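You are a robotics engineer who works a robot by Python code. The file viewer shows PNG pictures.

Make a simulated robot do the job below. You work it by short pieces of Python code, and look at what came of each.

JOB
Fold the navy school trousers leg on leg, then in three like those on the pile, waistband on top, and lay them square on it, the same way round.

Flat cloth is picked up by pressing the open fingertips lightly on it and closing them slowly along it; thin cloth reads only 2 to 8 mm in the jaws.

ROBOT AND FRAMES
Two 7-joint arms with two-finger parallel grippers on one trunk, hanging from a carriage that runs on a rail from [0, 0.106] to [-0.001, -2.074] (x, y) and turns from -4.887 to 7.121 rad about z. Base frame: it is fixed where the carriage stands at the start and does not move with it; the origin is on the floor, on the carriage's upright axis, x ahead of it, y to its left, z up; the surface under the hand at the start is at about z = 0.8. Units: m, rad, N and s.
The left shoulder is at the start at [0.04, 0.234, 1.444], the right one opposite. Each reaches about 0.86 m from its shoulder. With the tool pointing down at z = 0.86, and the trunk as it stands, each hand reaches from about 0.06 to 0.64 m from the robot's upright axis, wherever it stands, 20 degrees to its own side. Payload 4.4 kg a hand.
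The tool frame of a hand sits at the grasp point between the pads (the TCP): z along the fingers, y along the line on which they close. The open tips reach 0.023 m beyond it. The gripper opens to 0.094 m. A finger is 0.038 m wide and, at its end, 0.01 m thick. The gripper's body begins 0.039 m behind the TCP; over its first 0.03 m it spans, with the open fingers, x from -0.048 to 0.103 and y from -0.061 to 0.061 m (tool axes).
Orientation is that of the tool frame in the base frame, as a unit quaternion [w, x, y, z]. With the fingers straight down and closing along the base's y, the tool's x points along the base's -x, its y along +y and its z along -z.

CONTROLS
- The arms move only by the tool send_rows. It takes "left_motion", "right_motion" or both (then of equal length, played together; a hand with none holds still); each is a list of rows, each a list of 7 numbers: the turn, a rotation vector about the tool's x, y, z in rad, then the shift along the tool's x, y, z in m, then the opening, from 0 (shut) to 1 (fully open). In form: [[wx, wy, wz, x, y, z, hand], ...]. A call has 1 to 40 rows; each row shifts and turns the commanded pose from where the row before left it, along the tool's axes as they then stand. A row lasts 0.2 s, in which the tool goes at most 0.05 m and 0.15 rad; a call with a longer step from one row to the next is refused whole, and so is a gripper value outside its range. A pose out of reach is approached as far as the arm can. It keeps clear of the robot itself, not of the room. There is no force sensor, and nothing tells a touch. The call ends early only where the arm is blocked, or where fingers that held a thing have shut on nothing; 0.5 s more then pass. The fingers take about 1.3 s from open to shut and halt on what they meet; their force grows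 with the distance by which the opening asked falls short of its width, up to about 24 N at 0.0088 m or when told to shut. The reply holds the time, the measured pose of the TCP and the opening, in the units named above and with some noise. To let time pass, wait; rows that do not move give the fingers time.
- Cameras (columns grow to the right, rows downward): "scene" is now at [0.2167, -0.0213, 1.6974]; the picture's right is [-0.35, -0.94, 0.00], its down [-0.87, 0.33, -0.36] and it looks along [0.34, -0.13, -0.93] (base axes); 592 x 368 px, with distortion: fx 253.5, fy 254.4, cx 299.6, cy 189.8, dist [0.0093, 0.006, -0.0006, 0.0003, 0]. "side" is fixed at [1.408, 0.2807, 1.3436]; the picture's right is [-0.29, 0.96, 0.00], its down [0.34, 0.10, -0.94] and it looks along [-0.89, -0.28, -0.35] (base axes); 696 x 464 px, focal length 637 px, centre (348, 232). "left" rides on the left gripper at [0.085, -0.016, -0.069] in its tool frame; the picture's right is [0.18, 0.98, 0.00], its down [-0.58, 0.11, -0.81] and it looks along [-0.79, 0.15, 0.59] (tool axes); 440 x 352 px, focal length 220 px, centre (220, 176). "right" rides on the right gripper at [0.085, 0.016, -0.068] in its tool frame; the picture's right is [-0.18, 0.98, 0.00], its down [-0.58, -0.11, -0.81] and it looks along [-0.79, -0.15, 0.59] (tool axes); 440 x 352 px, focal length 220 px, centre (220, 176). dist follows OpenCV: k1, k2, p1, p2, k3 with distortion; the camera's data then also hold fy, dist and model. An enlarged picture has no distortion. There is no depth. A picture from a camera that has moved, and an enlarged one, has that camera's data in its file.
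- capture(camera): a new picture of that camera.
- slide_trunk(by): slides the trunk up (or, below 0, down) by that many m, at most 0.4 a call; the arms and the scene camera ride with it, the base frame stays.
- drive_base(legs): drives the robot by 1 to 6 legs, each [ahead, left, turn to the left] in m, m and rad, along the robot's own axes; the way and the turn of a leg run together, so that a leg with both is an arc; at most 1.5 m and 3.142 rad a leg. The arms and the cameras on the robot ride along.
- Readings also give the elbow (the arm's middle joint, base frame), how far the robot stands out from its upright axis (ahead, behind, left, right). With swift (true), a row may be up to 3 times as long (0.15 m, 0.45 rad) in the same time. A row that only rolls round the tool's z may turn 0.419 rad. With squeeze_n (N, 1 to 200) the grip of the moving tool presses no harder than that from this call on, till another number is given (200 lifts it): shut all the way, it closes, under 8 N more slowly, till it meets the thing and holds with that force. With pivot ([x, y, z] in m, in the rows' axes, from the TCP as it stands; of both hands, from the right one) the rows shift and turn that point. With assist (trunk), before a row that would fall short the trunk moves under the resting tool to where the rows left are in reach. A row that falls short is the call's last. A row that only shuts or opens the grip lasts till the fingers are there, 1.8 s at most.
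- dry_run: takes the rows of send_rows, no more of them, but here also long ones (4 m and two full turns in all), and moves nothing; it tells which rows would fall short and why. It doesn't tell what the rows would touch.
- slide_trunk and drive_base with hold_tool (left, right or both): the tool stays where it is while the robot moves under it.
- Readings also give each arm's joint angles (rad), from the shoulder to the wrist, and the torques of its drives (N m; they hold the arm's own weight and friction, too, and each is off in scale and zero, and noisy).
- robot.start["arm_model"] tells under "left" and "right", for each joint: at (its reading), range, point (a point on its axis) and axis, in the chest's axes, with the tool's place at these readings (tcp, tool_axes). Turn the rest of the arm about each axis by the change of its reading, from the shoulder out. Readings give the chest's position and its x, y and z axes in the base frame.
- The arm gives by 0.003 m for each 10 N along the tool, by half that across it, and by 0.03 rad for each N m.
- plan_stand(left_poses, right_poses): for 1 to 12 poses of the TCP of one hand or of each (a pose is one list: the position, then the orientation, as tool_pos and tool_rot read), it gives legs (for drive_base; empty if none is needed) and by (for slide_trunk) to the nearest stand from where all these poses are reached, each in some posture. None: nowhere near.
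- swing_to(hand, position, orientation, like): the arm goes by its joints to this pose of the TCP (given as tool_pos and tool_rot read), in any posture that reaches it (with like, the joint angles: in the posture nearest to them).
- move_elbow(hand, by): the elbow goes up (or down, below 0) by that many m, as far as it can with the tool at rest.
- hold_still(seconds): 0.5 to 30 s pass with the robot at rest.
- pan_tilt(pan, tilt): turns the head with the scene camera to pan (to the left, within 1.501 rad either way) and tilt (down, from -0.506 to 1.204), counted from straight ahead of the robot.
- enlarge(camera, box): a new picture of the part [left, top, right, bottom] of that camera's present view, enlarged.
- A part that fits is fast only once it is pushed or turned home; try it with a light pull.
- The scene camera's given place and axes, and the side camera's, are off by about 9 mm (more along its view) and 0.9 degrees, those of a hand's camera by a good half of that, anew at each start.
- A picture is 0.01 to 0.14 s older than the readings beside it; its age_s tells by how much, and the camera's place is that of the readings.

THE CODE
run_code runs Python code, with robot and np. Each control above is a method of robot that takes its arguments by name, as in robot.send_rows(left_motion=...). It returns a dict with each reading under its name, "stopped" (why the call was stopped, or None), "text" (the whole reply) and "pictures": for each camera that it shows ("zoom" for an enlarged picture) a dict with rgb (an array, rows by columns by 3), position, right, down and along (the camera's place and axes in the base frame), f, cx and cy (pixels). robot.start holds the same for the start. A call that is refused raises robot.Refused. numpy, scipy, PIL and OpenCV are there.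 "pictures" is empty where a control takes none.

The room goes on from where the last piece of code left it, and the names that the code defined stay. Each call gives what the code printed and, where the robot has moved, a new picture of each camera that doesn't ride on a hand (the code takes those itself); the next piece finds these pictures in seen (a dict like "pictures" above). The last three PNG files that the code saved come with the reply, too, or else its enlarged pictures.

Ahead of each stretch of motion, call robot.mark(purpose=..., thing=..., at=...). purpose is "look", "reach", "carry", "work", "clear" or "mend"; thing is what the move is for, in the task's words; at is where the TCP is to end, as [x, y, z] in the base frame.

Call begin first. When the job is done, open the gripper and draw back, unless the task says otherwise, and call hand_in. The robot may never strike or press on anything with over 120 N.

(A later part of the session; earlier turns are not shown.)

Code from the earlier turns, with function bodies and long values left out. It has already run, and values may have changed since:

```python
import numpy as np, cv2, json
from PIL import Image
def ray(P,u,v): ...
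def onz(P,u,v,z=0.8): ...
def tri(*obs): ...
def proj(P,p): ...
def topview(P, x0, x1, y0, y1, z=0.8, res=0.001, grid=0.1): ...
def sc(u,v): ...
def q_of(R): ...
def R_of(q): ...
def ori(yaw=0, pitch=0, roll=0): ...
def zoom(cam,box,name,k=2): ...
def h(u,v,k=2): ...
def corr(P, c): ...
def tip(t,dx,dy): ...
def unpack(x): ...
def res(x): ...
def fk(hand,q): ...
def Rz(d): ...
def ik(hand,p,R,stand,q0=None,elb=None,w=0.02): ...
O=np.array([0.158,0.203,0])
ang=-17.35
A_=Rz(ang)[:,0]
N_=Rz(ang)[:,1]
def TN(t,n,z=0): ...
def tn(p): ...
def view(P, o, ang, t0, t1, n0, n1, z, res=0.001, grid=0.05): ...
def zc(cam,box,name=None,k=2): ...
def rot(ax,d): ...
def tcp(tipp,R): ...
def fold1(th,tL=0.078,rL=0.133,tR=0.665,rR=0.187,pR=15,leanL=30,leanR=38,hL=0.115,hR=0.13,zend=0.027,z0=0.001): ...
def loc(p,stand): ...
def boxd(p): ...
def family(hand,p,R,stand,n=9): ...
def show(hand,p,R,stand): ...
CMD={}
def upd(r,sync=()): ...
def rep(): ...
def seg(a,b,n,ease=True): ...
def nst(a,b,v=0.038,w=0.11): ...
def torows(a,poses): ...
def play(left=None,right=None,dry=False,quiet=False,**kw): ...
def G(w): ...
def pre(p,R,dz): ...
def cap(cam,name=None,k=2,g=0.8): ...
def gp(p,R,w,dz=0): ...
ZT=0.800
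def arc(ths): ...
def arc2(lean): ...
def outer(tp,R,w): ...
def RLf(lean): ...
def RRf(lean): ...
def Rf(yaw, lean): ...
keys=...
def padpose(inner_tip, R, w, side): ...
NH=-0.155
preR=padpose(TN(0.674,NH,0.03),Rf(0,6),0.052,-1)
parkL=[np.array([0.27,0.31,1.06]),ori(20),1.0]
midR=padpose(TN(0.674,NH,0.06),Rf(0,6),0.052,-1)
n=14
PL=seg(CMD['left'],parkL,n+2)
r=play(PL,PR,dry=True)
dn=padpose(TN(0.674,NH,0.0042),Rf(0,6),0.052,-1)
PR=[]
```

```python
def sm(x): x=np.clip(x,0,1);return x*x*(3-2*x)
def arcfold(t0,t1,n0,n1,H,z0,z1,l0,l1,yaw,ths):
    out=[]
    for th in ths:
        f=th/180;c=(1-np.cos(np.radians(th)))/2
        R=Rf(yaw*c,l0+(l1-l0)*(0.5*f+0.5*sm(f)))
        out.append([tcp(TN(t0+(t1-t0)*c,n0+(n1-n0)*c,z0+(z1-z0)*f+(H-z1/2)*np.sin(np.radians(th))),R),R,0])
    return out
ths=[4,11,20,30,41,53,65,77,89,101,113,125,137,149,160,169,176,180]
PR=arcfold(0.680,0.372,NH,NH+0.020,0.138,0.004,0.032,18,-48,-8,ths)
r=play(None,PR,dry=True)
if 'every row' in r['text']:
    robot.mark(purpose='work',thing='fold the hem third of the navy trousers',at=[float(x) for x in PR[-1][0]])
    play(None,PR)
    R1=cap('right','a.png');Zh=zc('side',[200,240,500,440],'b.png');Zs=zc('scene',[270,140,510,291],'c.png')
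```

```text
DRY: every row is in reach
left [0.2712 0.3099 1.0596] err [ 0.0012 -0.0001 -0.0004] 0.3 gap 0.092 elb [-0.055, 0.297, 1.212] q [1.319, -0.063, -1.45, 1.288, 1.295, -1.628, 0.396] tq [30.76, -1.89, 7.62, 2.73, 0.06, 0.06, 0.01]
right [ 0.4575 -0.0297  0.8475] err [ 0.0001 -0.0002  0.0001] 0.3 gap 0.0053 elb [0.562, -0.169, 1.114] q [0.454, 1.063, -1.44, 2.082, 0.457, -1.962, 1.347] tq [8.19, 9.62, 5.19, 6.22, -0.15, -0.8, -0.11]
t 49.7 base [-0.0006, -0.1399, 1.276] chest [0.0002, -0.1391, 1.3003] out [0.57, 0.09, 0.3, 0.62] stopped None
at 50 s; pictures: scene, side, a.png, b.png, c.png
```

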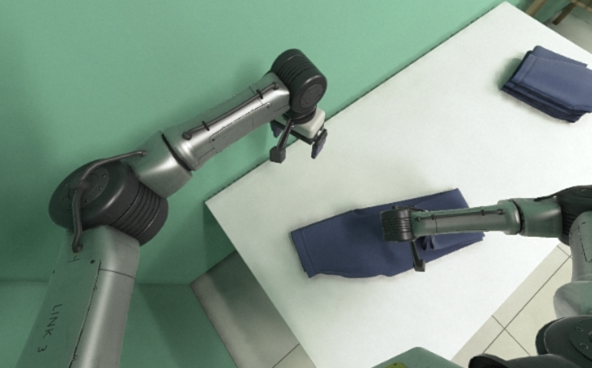

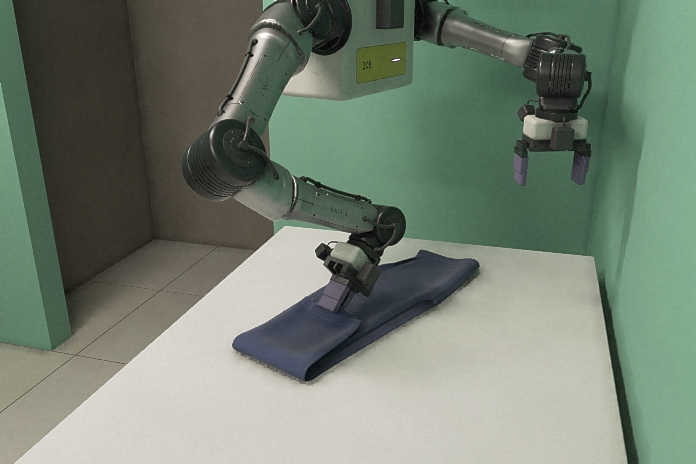

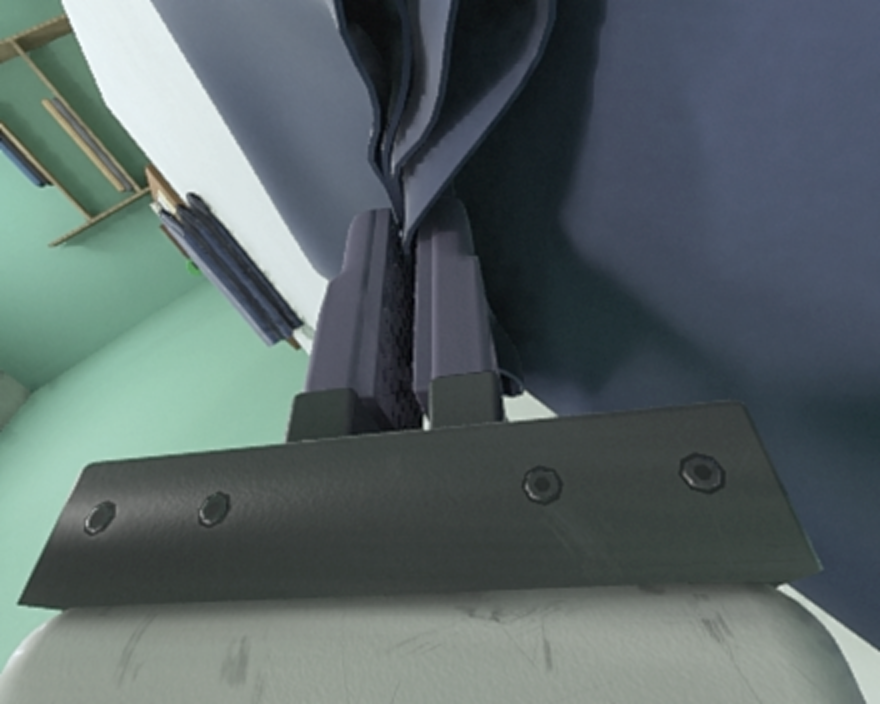

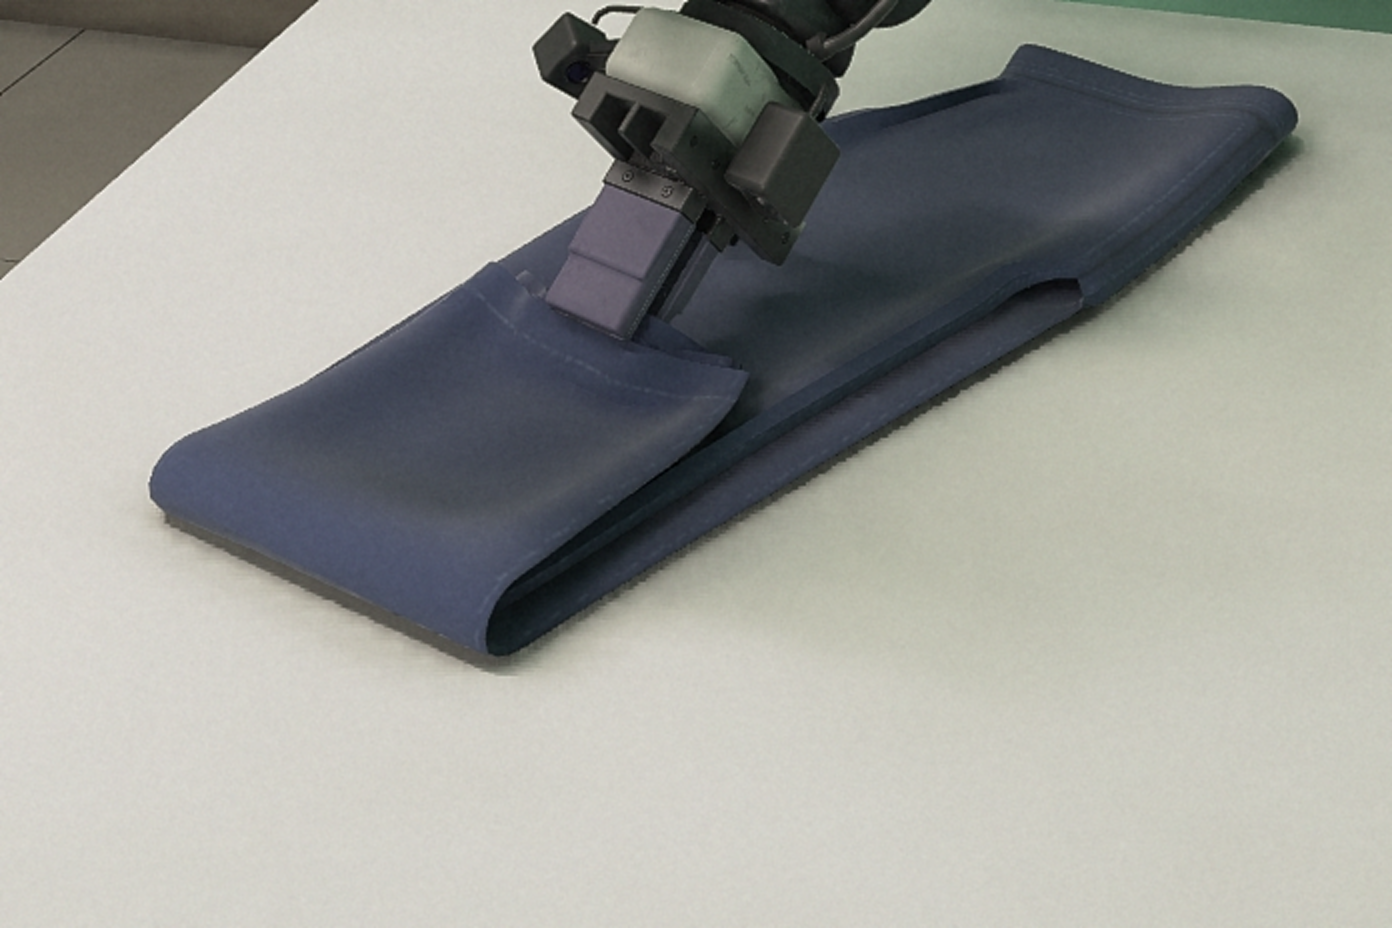

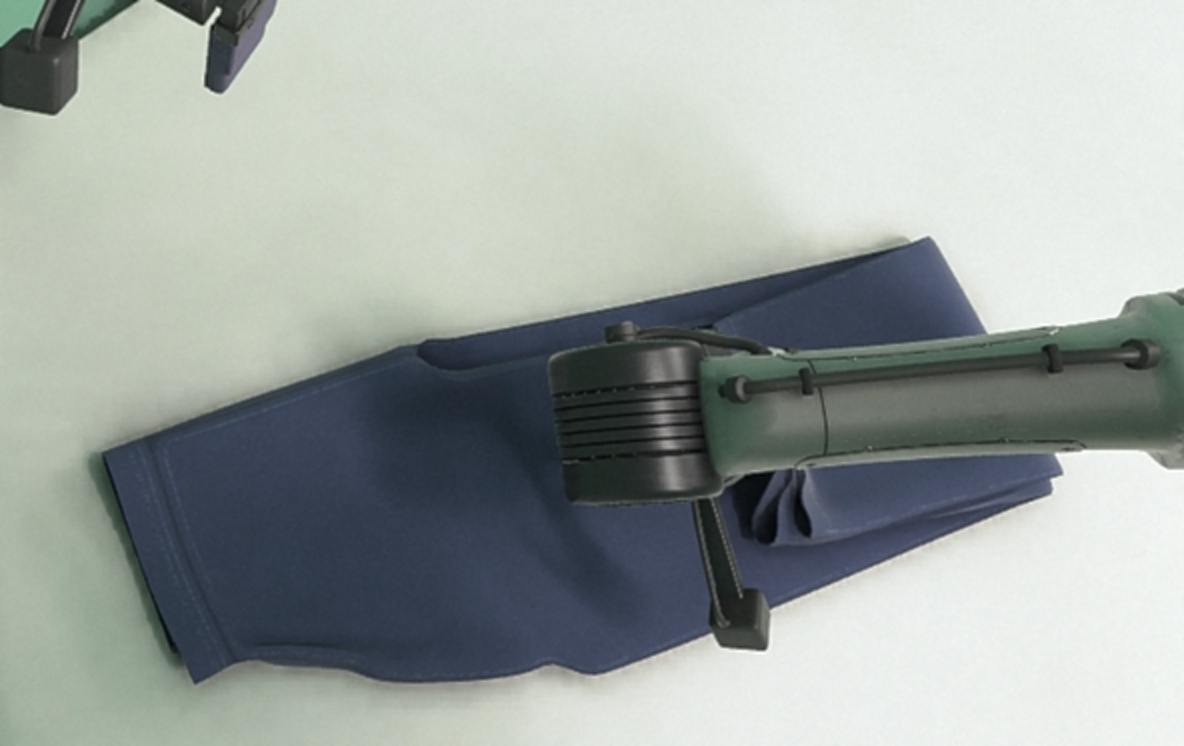

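```python
Image.fromarray(view(Zs,O,ang,-0.06,0.62,-0.28,0.08,ZT+0.015,res=0.0006)).save('a.png')
print(tn(tri((Zh,*h(487,625)),(Zs,*h(932,238)))[0]),tn(tri((Zh,*h(748,371)),(Zs,*h(712,326)))[0]),tn(tri((Zh,*h(150,485)),(Zs,*h(1061,474)))[0]))
print(tn(tri((Zh,*h(1081,281)),(Zs,*h(418,349)))[0]),tn(tri((Zh,*h(1298,118)),(Zs,*h(103,453)))[0]),tn(tri((Zh,*h(1022,45)),(Zs,*h(196,684)))[0]))
```

```text
[ 0.5317 -0.0653  0.0169] [ 0.3658 -0.071   0.032 ] [ 0.5235 -0.2199  0.0137]
[ 0.2007 -0.0191  0.0136] [ 0.0002 -0.0121  0.0134] [ 0.0046 -0.1506  0.0196]
at 50 s; pictures: a.png
```

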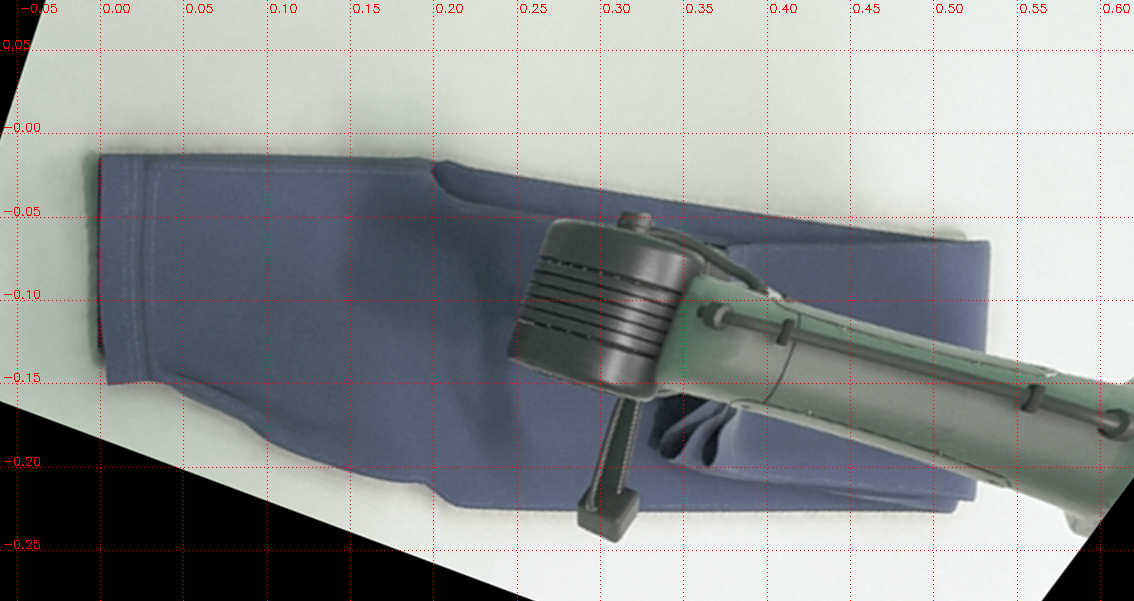

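```python
R=Rf(-8,-48)
a=[tcp(TN(0.354,NH+0.022,0.027),R),R,0]
play(None,seg(CMD['right'],a,3),quiet=True)
# the lower (inner) finger stays, the upper one lifts
low=TN(0.352,NH+0.022,0.025)
b=padpose(low,R,0.018,-1)
R2=Rf(-6,-38)
c=padpose(TN(0.305,NH+0.03,0.032),R2,0.024,-1)
NW=-0.076
d=padpose(TN(0.2,-0.105,0.07),Rf(-3,-25),0.05,-1)
e=padpose(TN(0.06,NW,0.06),Rf(0,-7),0.058,+1);f=padpose(TN(0.046,NW,0.035),Rf(0,-6),0.058,+1)
PR=seg(a,b,2,False)+seg(b,c,3,False)+seg(c,d,4,False)+seg(d,e,5,False)+seg(e,f,2)
r=play(None,PR,dry=True)
if 'every row' in r['text']:
    robot.mark(purpose='reach',thing='waistband of the navy trousers',at=[float(x) for x in PR[-1][0]])
    play(None,PR)
    R1=cap('right','a.png');Zh=zc('side',[200,220,500,420],'b.png');Zs=zc('scene',[270,140,510,291],'c.png')
```

```text
DRY: every row is in reach
left [0.2714 0.3097 1.0595] err [ 0.0014 -0.0003 -0.0005] 0.3 gap 0.092 elb [-0.055, 0.297, 1.211] q [1.321, -0.063, -1.45, 1.288, 1.295, -1.628, 0.396] tq [31.01, -1.56, 7.6, 2.85, 0.05, 0.0, -0.02]
right [0.149  0.1257 0.8543] err [-0.0004 -0.0004 -0.0005] 0.3 gap 0.0564 elb [0.432, 0.002, 1.028] q [0.675, 0.459, -1.503, 2.021, 0.703, -1.712, 1.529] tq [13.88, 0.05, 6.52, 7.56, 0.02, -0.11, -0.03]
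t 54.3 base [-0.0006, -0.1399, 1.276] chest [0.0003, -0.1392, 1.2998] out [0.57, 0.09, 0.3, 0.44] stopped None
at 54 s; pictures: scene, side, a.png, b.png, c.png
```

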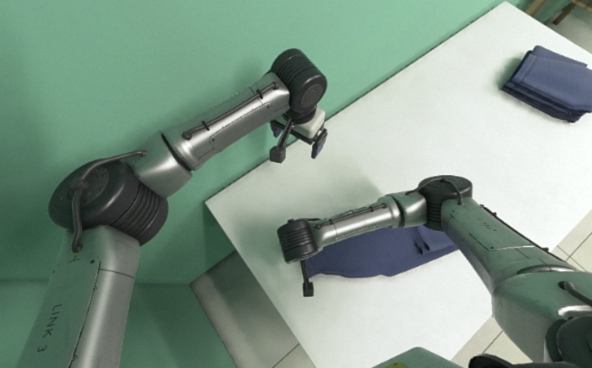

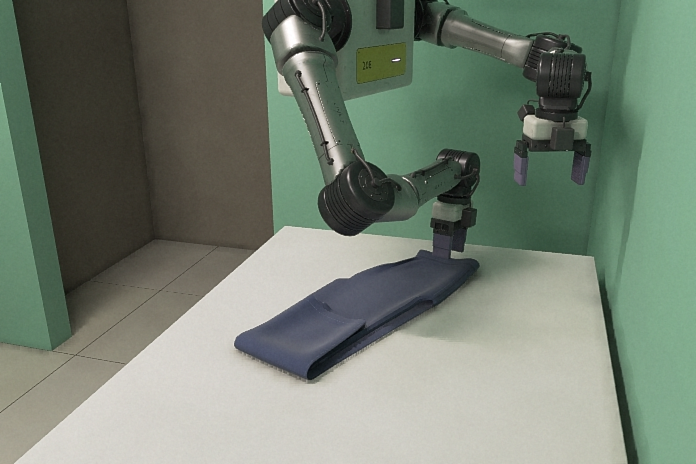

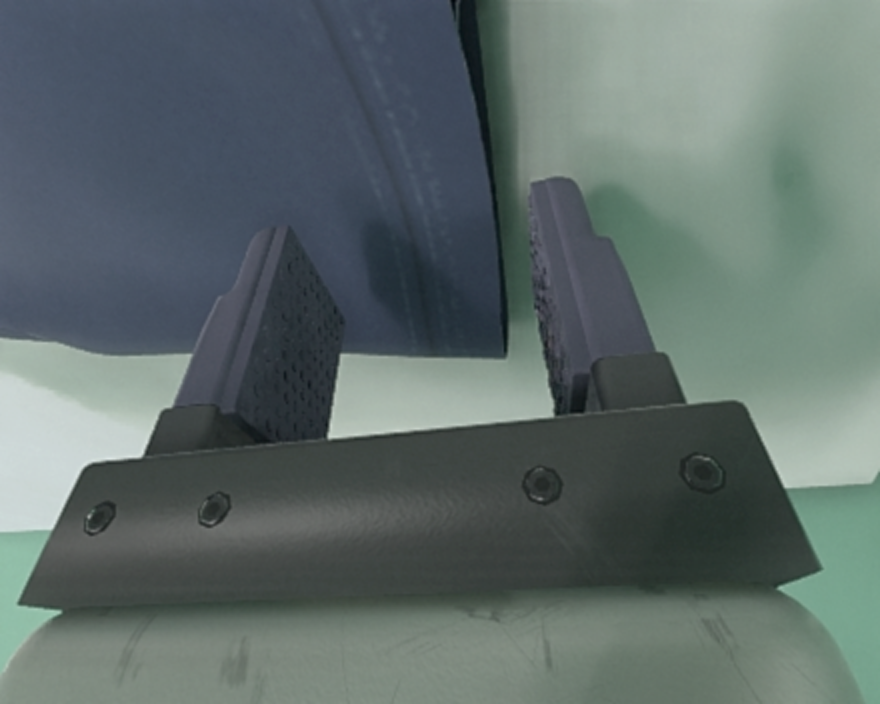

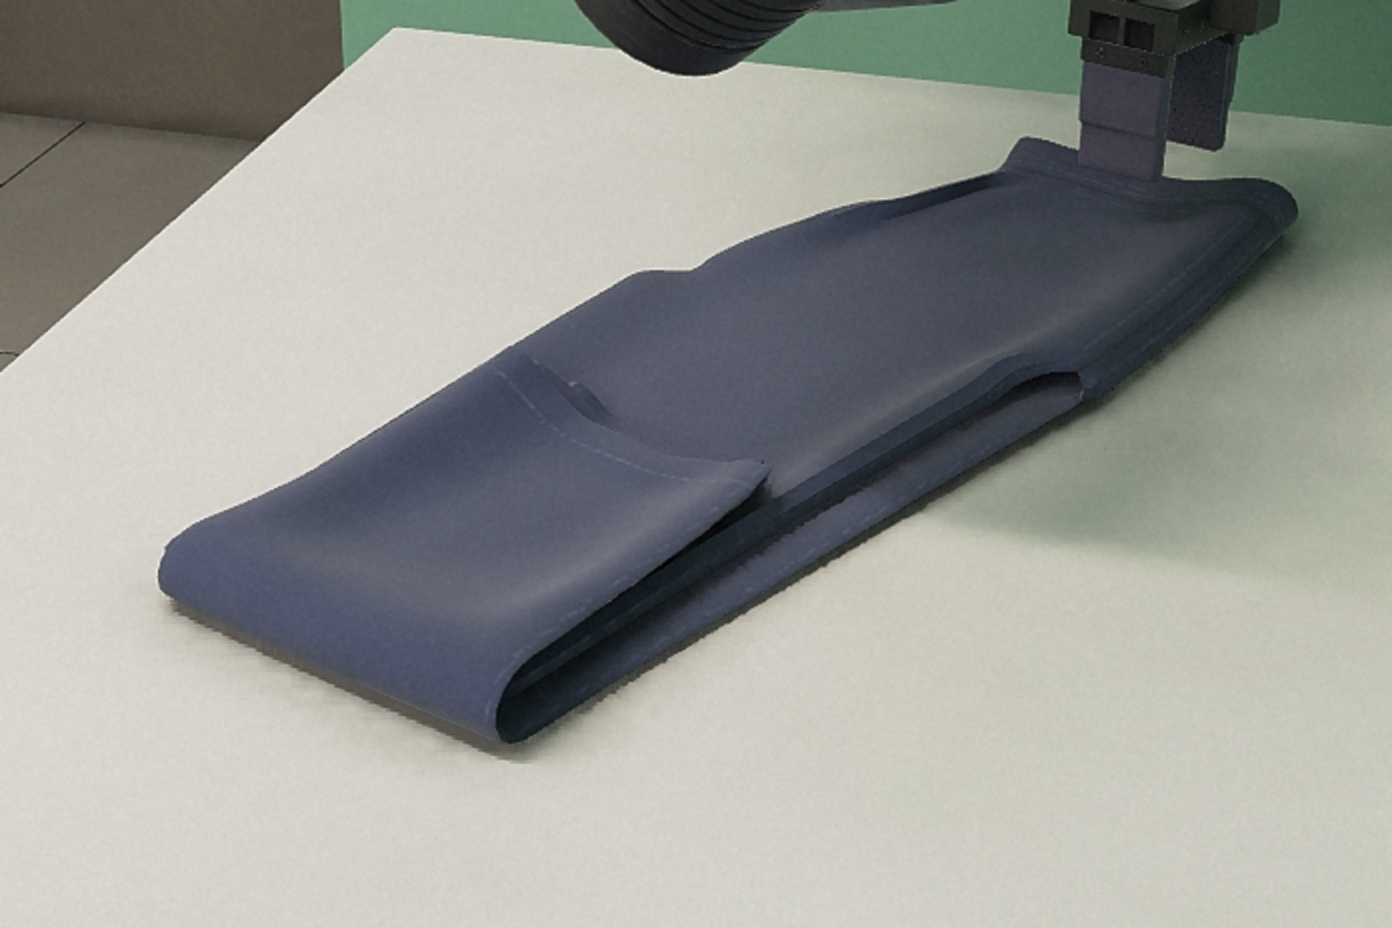

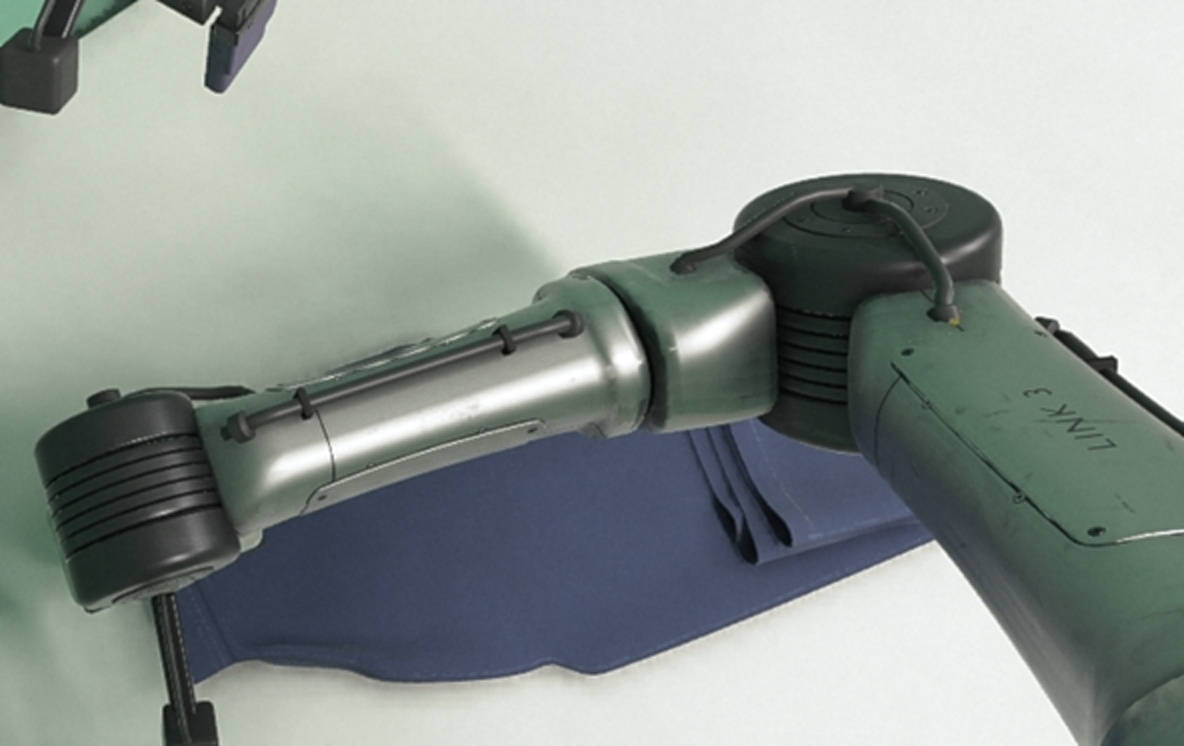

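```python
print('knee',tn(onz(Zh,*h(497,712),0.817)),tn(onz(Zh,*h(159,572),0.814)),'hem',tn(onz(Zh,*h(768,463),0.828)))
for uv in [(480,20),(492,130),(503,250),(507,355)]: print(tn(onz(R1,*h(*uv),0.803)),tn(onz(R1,*h(*uv),0.81)))
TW=0.046
dn=padpose(TN(TW,NW,0.0042),Rf(0,-5.5),0.058,+1)
PR=seg(CMD['right'],dn,4)
for w in [0.053,0.048,0.043,0.038,0.033,0.028,0.023,0.018,0.014]:
    tilt=min(np.degrees(np.arcsin(0.0055/w)),18)
    PR.append(padpose(TN(TW,NW,0.0046),Rf(0,-tilt),w,+1))
PR.append([PR[-1][0],PR[-1][1],0])
r=play(None,PR,dry=True)
```

```text
knee [ 0.5272 -0.063   0.017 ] [ 0.5192 -0.2191  0.014 ] hem [ 0.3551 -0.0692  0.028 ]
[-0.0019 -0.1187  0.003 ] [-0.0025 -0.1209  0.01  ]
[-0.002  -0.0942  0.003 ] [-0.0026 -0.0979  0.01  ]
[-0.0016 -0.0529  0.003 ] [-0.0022 -0.0591  0.01  ]
[0.0016 0.0087 0.003 ] [ 0.0008 -0.0013  0.01  ]
DRY: every row is in reach
at 54 s; pictures: scene, side
```

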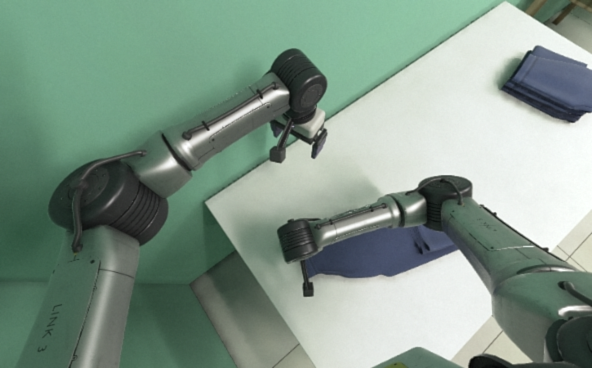

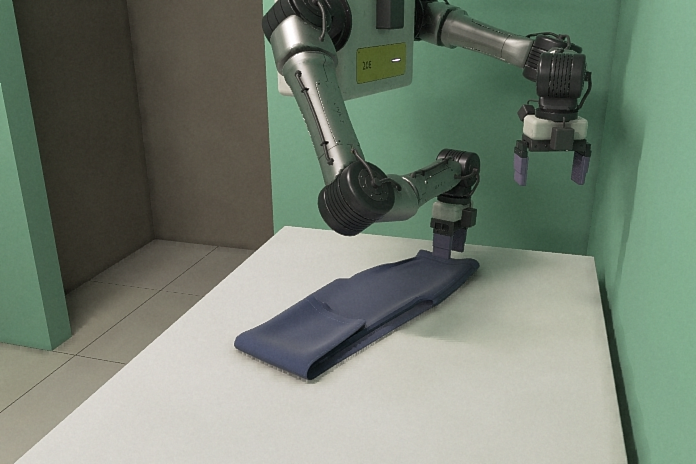

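```python
play(None,PR)
R1=cap('right','a.png');Zh=zc('side',[390,210,510,290],'b.png')
```

```text
left [0.2708 0.3103 1.0595] err [ 0.0008  0.0003 -0.0005] 0.3 gap 0.092 elb [-0.055, 0.297, 1.212] q [1.319, -0.063, -1.452, 1.288, 1.295, -1.628, 0.396] tq [31.81, -2.05, 7.49, 2.59, 0.05, 0.0, 0.02]
right [0.1642 0.1217 0.8269] err [-0.0019  0.0009  0.0026] 0.3 gap 0.0118 elb [0.416, 0.01, 1.024] q [0.681, 0.408, -1.574, 1.909, 0.668, -1.824, 1.532] tq [11.61, 1.11, 4.1, 4.77, 0.26, -0.7, -0.13]
t 57.4 base [-0.0006, -0.1399, 1.276] chest [-0.0001, -0.1387, 1.3007] out [0.57, 0.09, 0.3, 0.41] stopped None
at 58 s; pictures: scene, side, a.png, b.png
```

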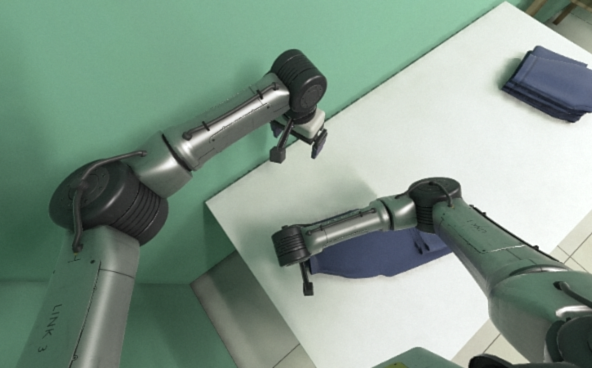

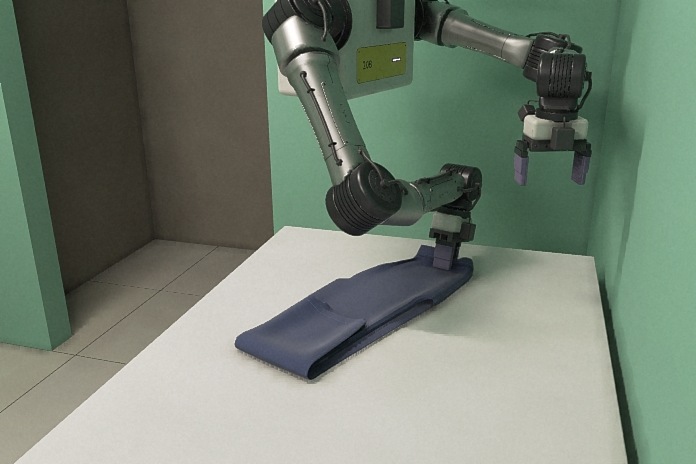

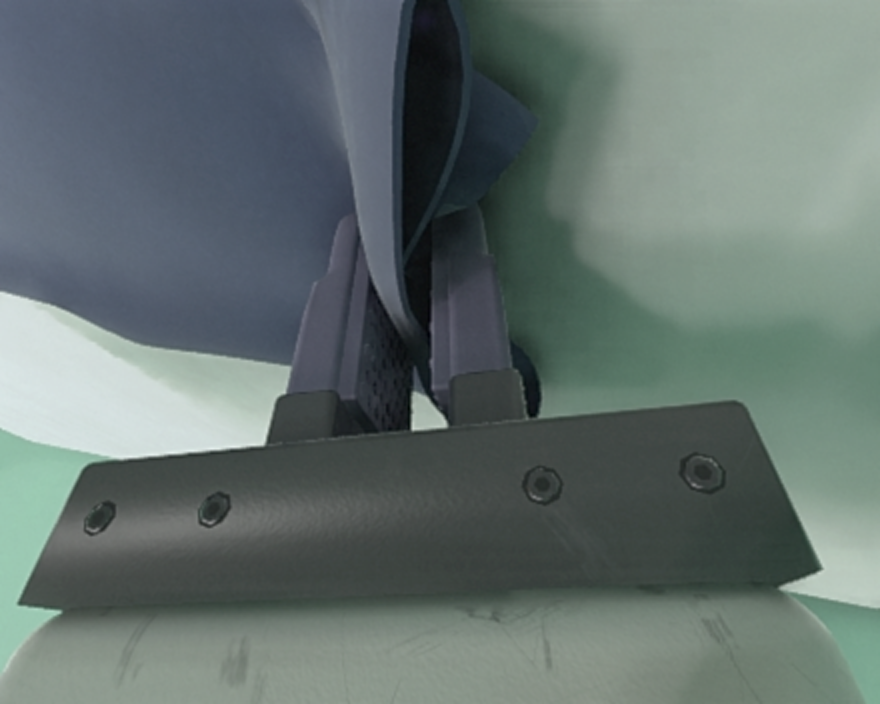

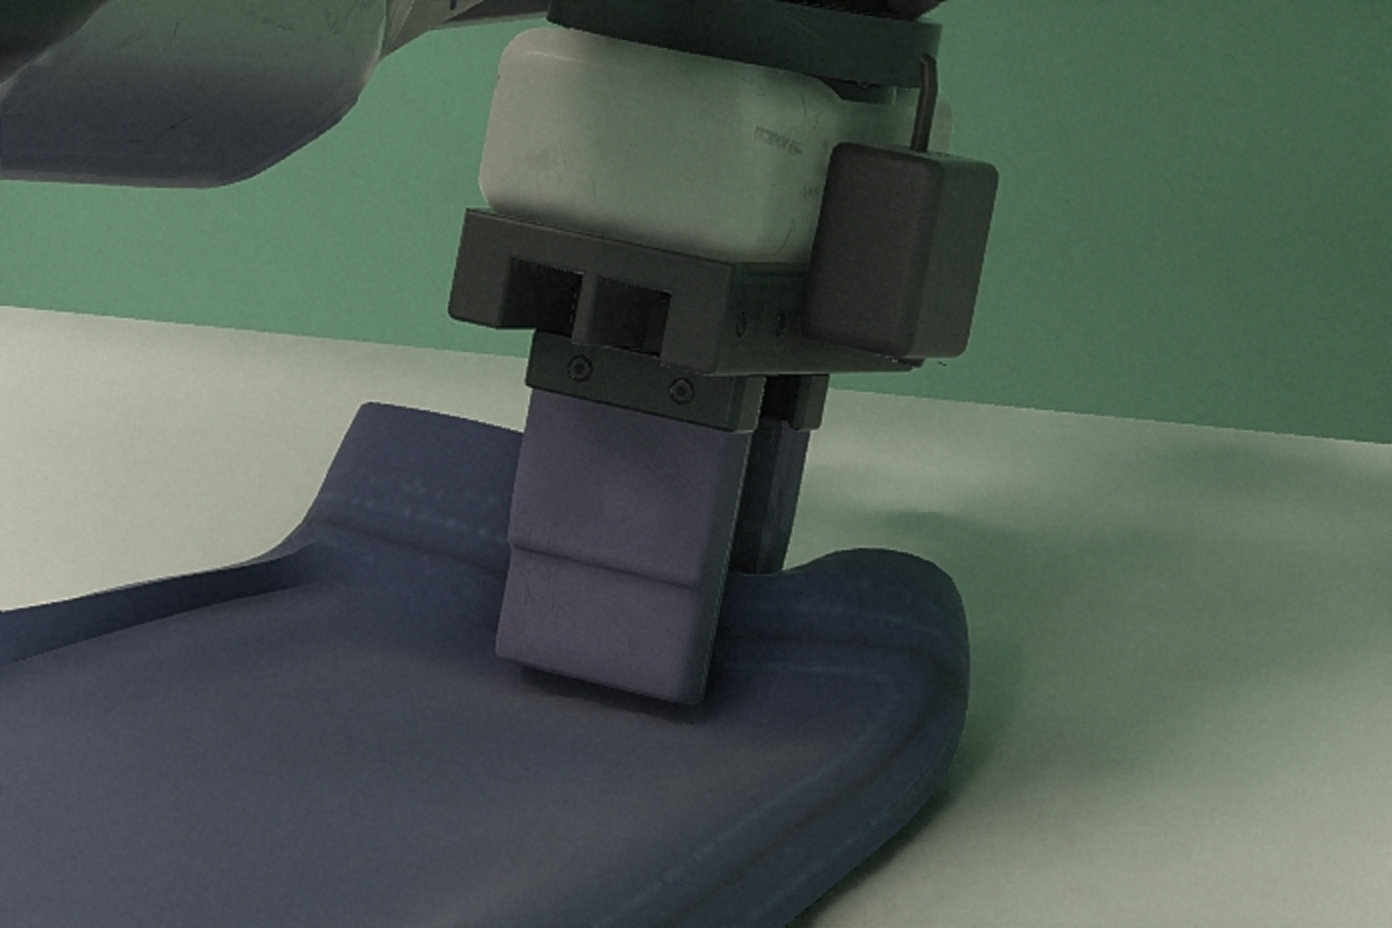

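```python
ths=[3,8,15,23,32,41,50,59,68,77,86,95,104,113,122,131,140,149,157,165,172,177,180]
for H in [0.195,0.18,0.165]:
    PR=arcfold(0.040,0.474,NW,NW-0.028,H,0.004,0.042,-18,48,-7.5,ths)
    r=play(None,PR,dry=True)
    if 'every row' in r['text']: break
if 'every row' in r['text']:
    print(H)
    robot.mark(purpose='work',thing='fold the waist third of the navy trousers',at=[float(x) for x in PR[-1][0]])
    play(None,PR)
    R1=cap('right','a.png');Zh=zc('side',[190,250,450,423],'b.png');Zs=zc('scene',[340,150,540,276],'c.png')
```

```text
DRY: every row is in reach
0.195
left [0.2712 0.3097 1.0594] err [ 0.0012 -0.0003 -0.0006] 0.3 gap 0.092 elb [-0.055, 0.297, 1.212] q [1.319, -0.063, -1.45, 1.288, 1.295, -1.628, 0.396] tq [31.16, -2.05, 7.62, 2.85, 0.07, 0.01, -0.01]
right [ 0.5946 -0.0452  0.8575] err [-0.0003 -0.0004  0.0001] 0.4 gap 0.0116 elb [0.6, -0.241, 1.241] q [0.555, 1.466, -1.571, 1.389, 2.81, -0.967, -0.871] tq [7.0, 17.57, 5.4, 1.17, 0.39, -0.64, 0.01]
t 62.6 base [-0.0006, -0.1399, 1.276] chest [0.0002, -0.1392, 1.3002] out [0.57, 0.09, 0.3, 0.72] stopped None
at 63 s; pictures: scene, side, a.png, b.png, c.png
```

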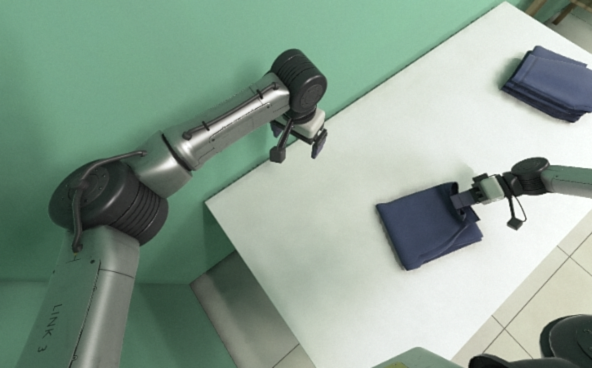

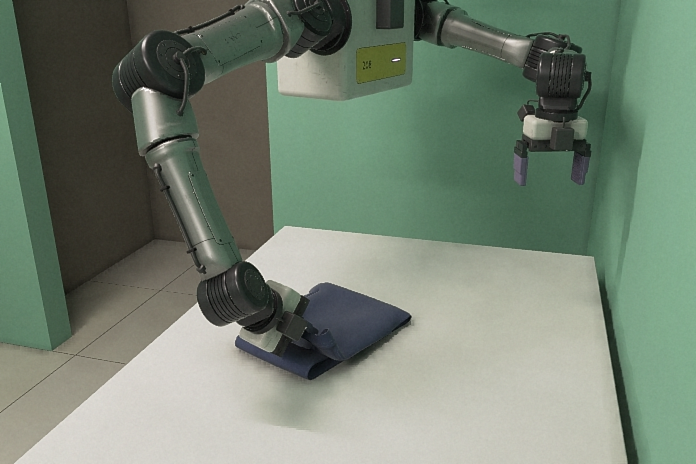

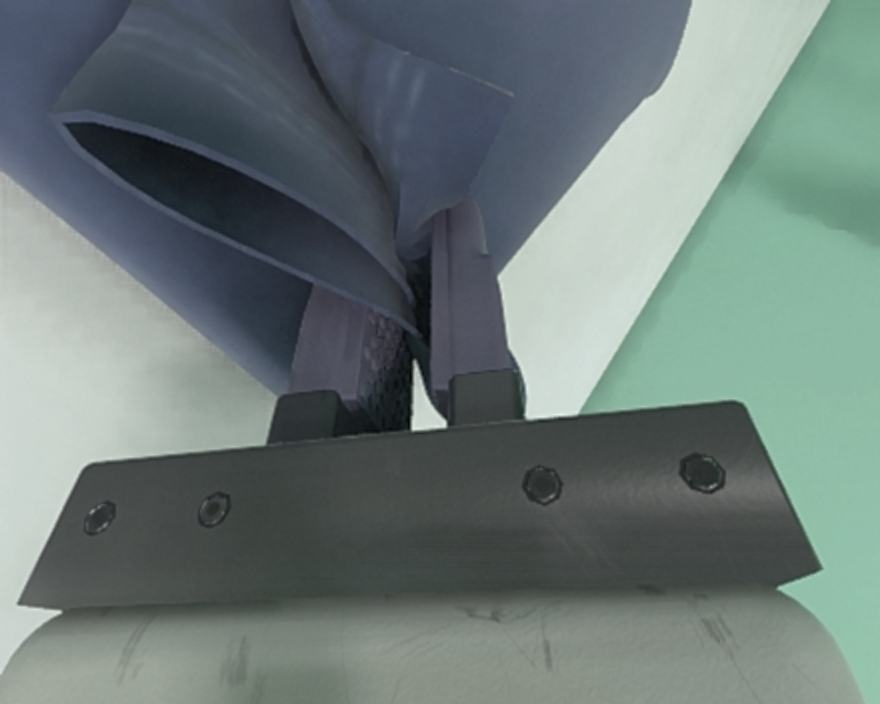

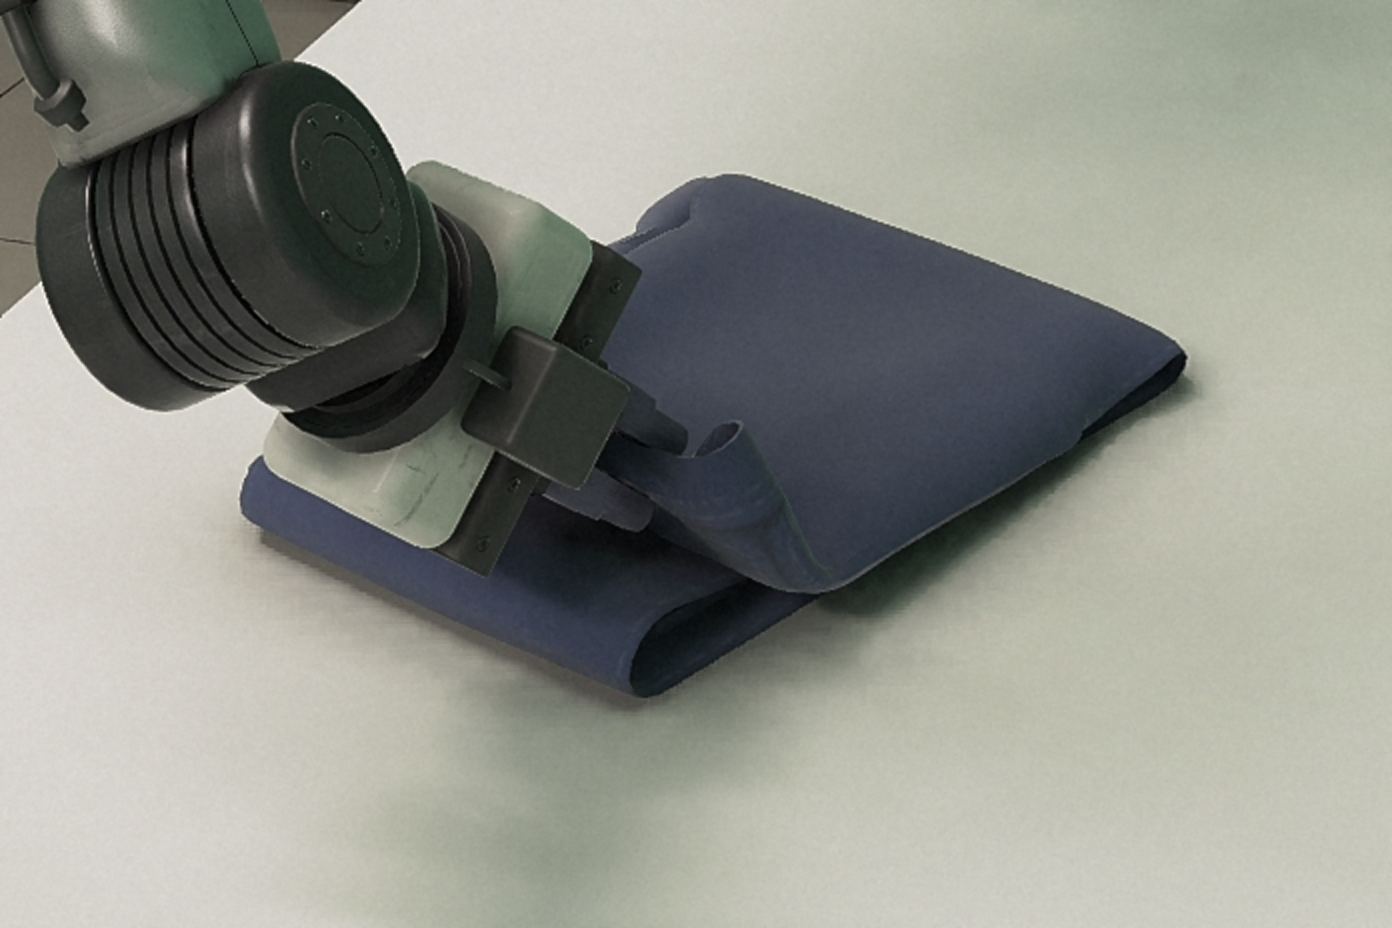

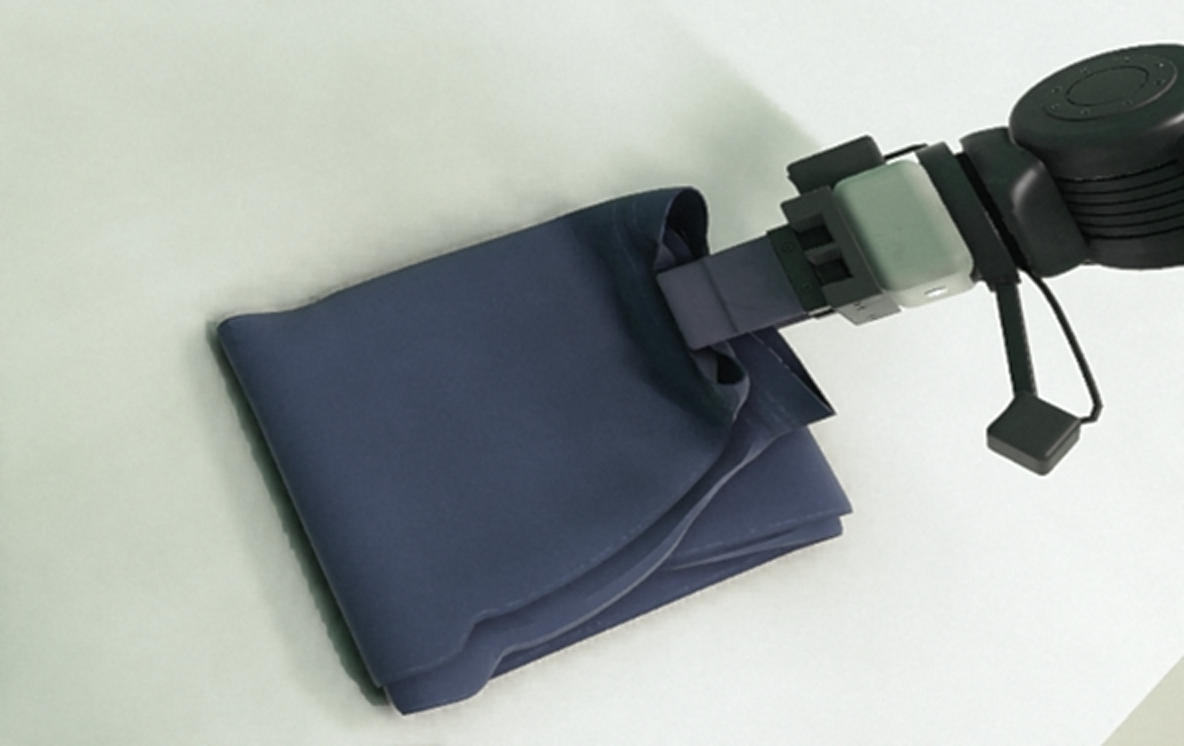

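```python
Image.fromarray(view(Zs,O,ang,0.2,0.62,-0.28,0.05,ZT+0.02,res=0.0004)).save('a.png')
print(tn(tri((Zh,*h(1186,358)),(Zs,*h(218,326)))[0]),tn(tri((Zh,*h(1081,440)),(Zs,*h(322,298)))[0]))
```

```text
[ 0.2714 -0.0256  0.0095] [ 0.3311 -0.0304  0.0051]
at 63 s; pictures: a.png
```

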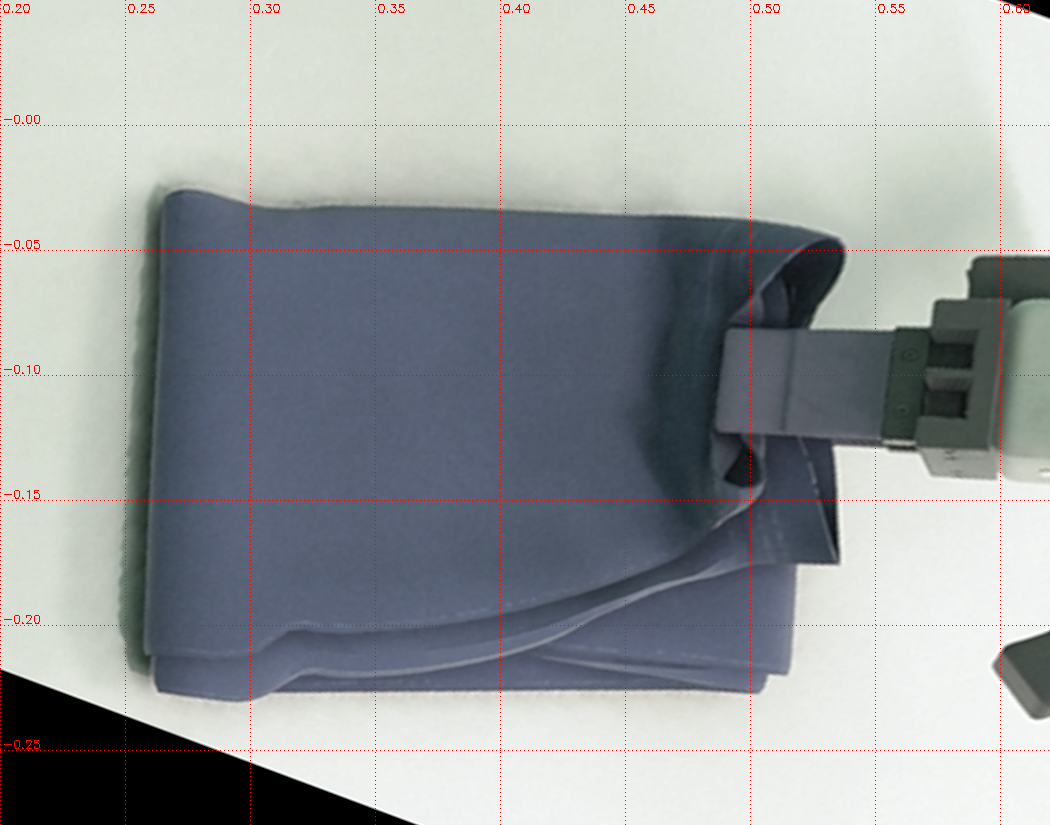

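```python
NN=NW-0.028
def up(t,n,z,lean,w): return padpose(TN(t,n,z),Rf(-7.5,lean),w,-1)
a=up(0.470,NN,0.054,42,0.025);b=up(0.50,NN-0.004,0.047,25,0.026);c=up(0.545,NN-0.01,0.043,12,0.028);d=up(0.565,NN-0.02,0.11,5,0.05)
PR=seg(CMD['right'],a,3,False)+seg(a,b,3,False)+seg(b,c,3,False)+seg(c,d,3)
r=play(None,PR,dry=True)
if 'every row' in r['text']:
    robot.mark(purpose='clear',thing='navy trousers folded in three',at=[float(x) for x in PR[-1][0]])
    play(None,PR)
    R1=cap('right','a.png');Zh=zc('side',[210,260,430,407],'b.png');Zs=zc('scene',[340,150,540,276],'c.png')
```

```text
DRY: every row is in reach
left [0.2712 0.3097 1.0592] err [ 0.0012 -0.0003 -0.0008] 0.3 gap 0.092 elb [-0.055, 0.298, 1.215] q [1.33, -0.061, -1.468, 1.288, 1.309, -1.614, 0.398] tq [31.73, -1.59, 7.89, 2.65, 0.07, -0.08, 0.01]
right [ 0.6846 -0.0947  0.9309] err [-0.0001  0.0005  0.0002] 0.3 gap 0.0496 elb [0.588, -0.299, 1.327] q [0.737, 1.744, -1.548, 1.695, 1.756, -0.764, -0.026] tq [3.86, 15.17, 7.07, -0.11, 0.22, -0.25, -0.05]
t 65.5 base [-0.0006, -0.1399, 1.276] chest [0.0002, -0.1391, 1.3011] out [0.57, 0.09, 0.3, 0.7] stopped None
at 66 s; pictures: scene, side, a.png, b.png, c.png
```

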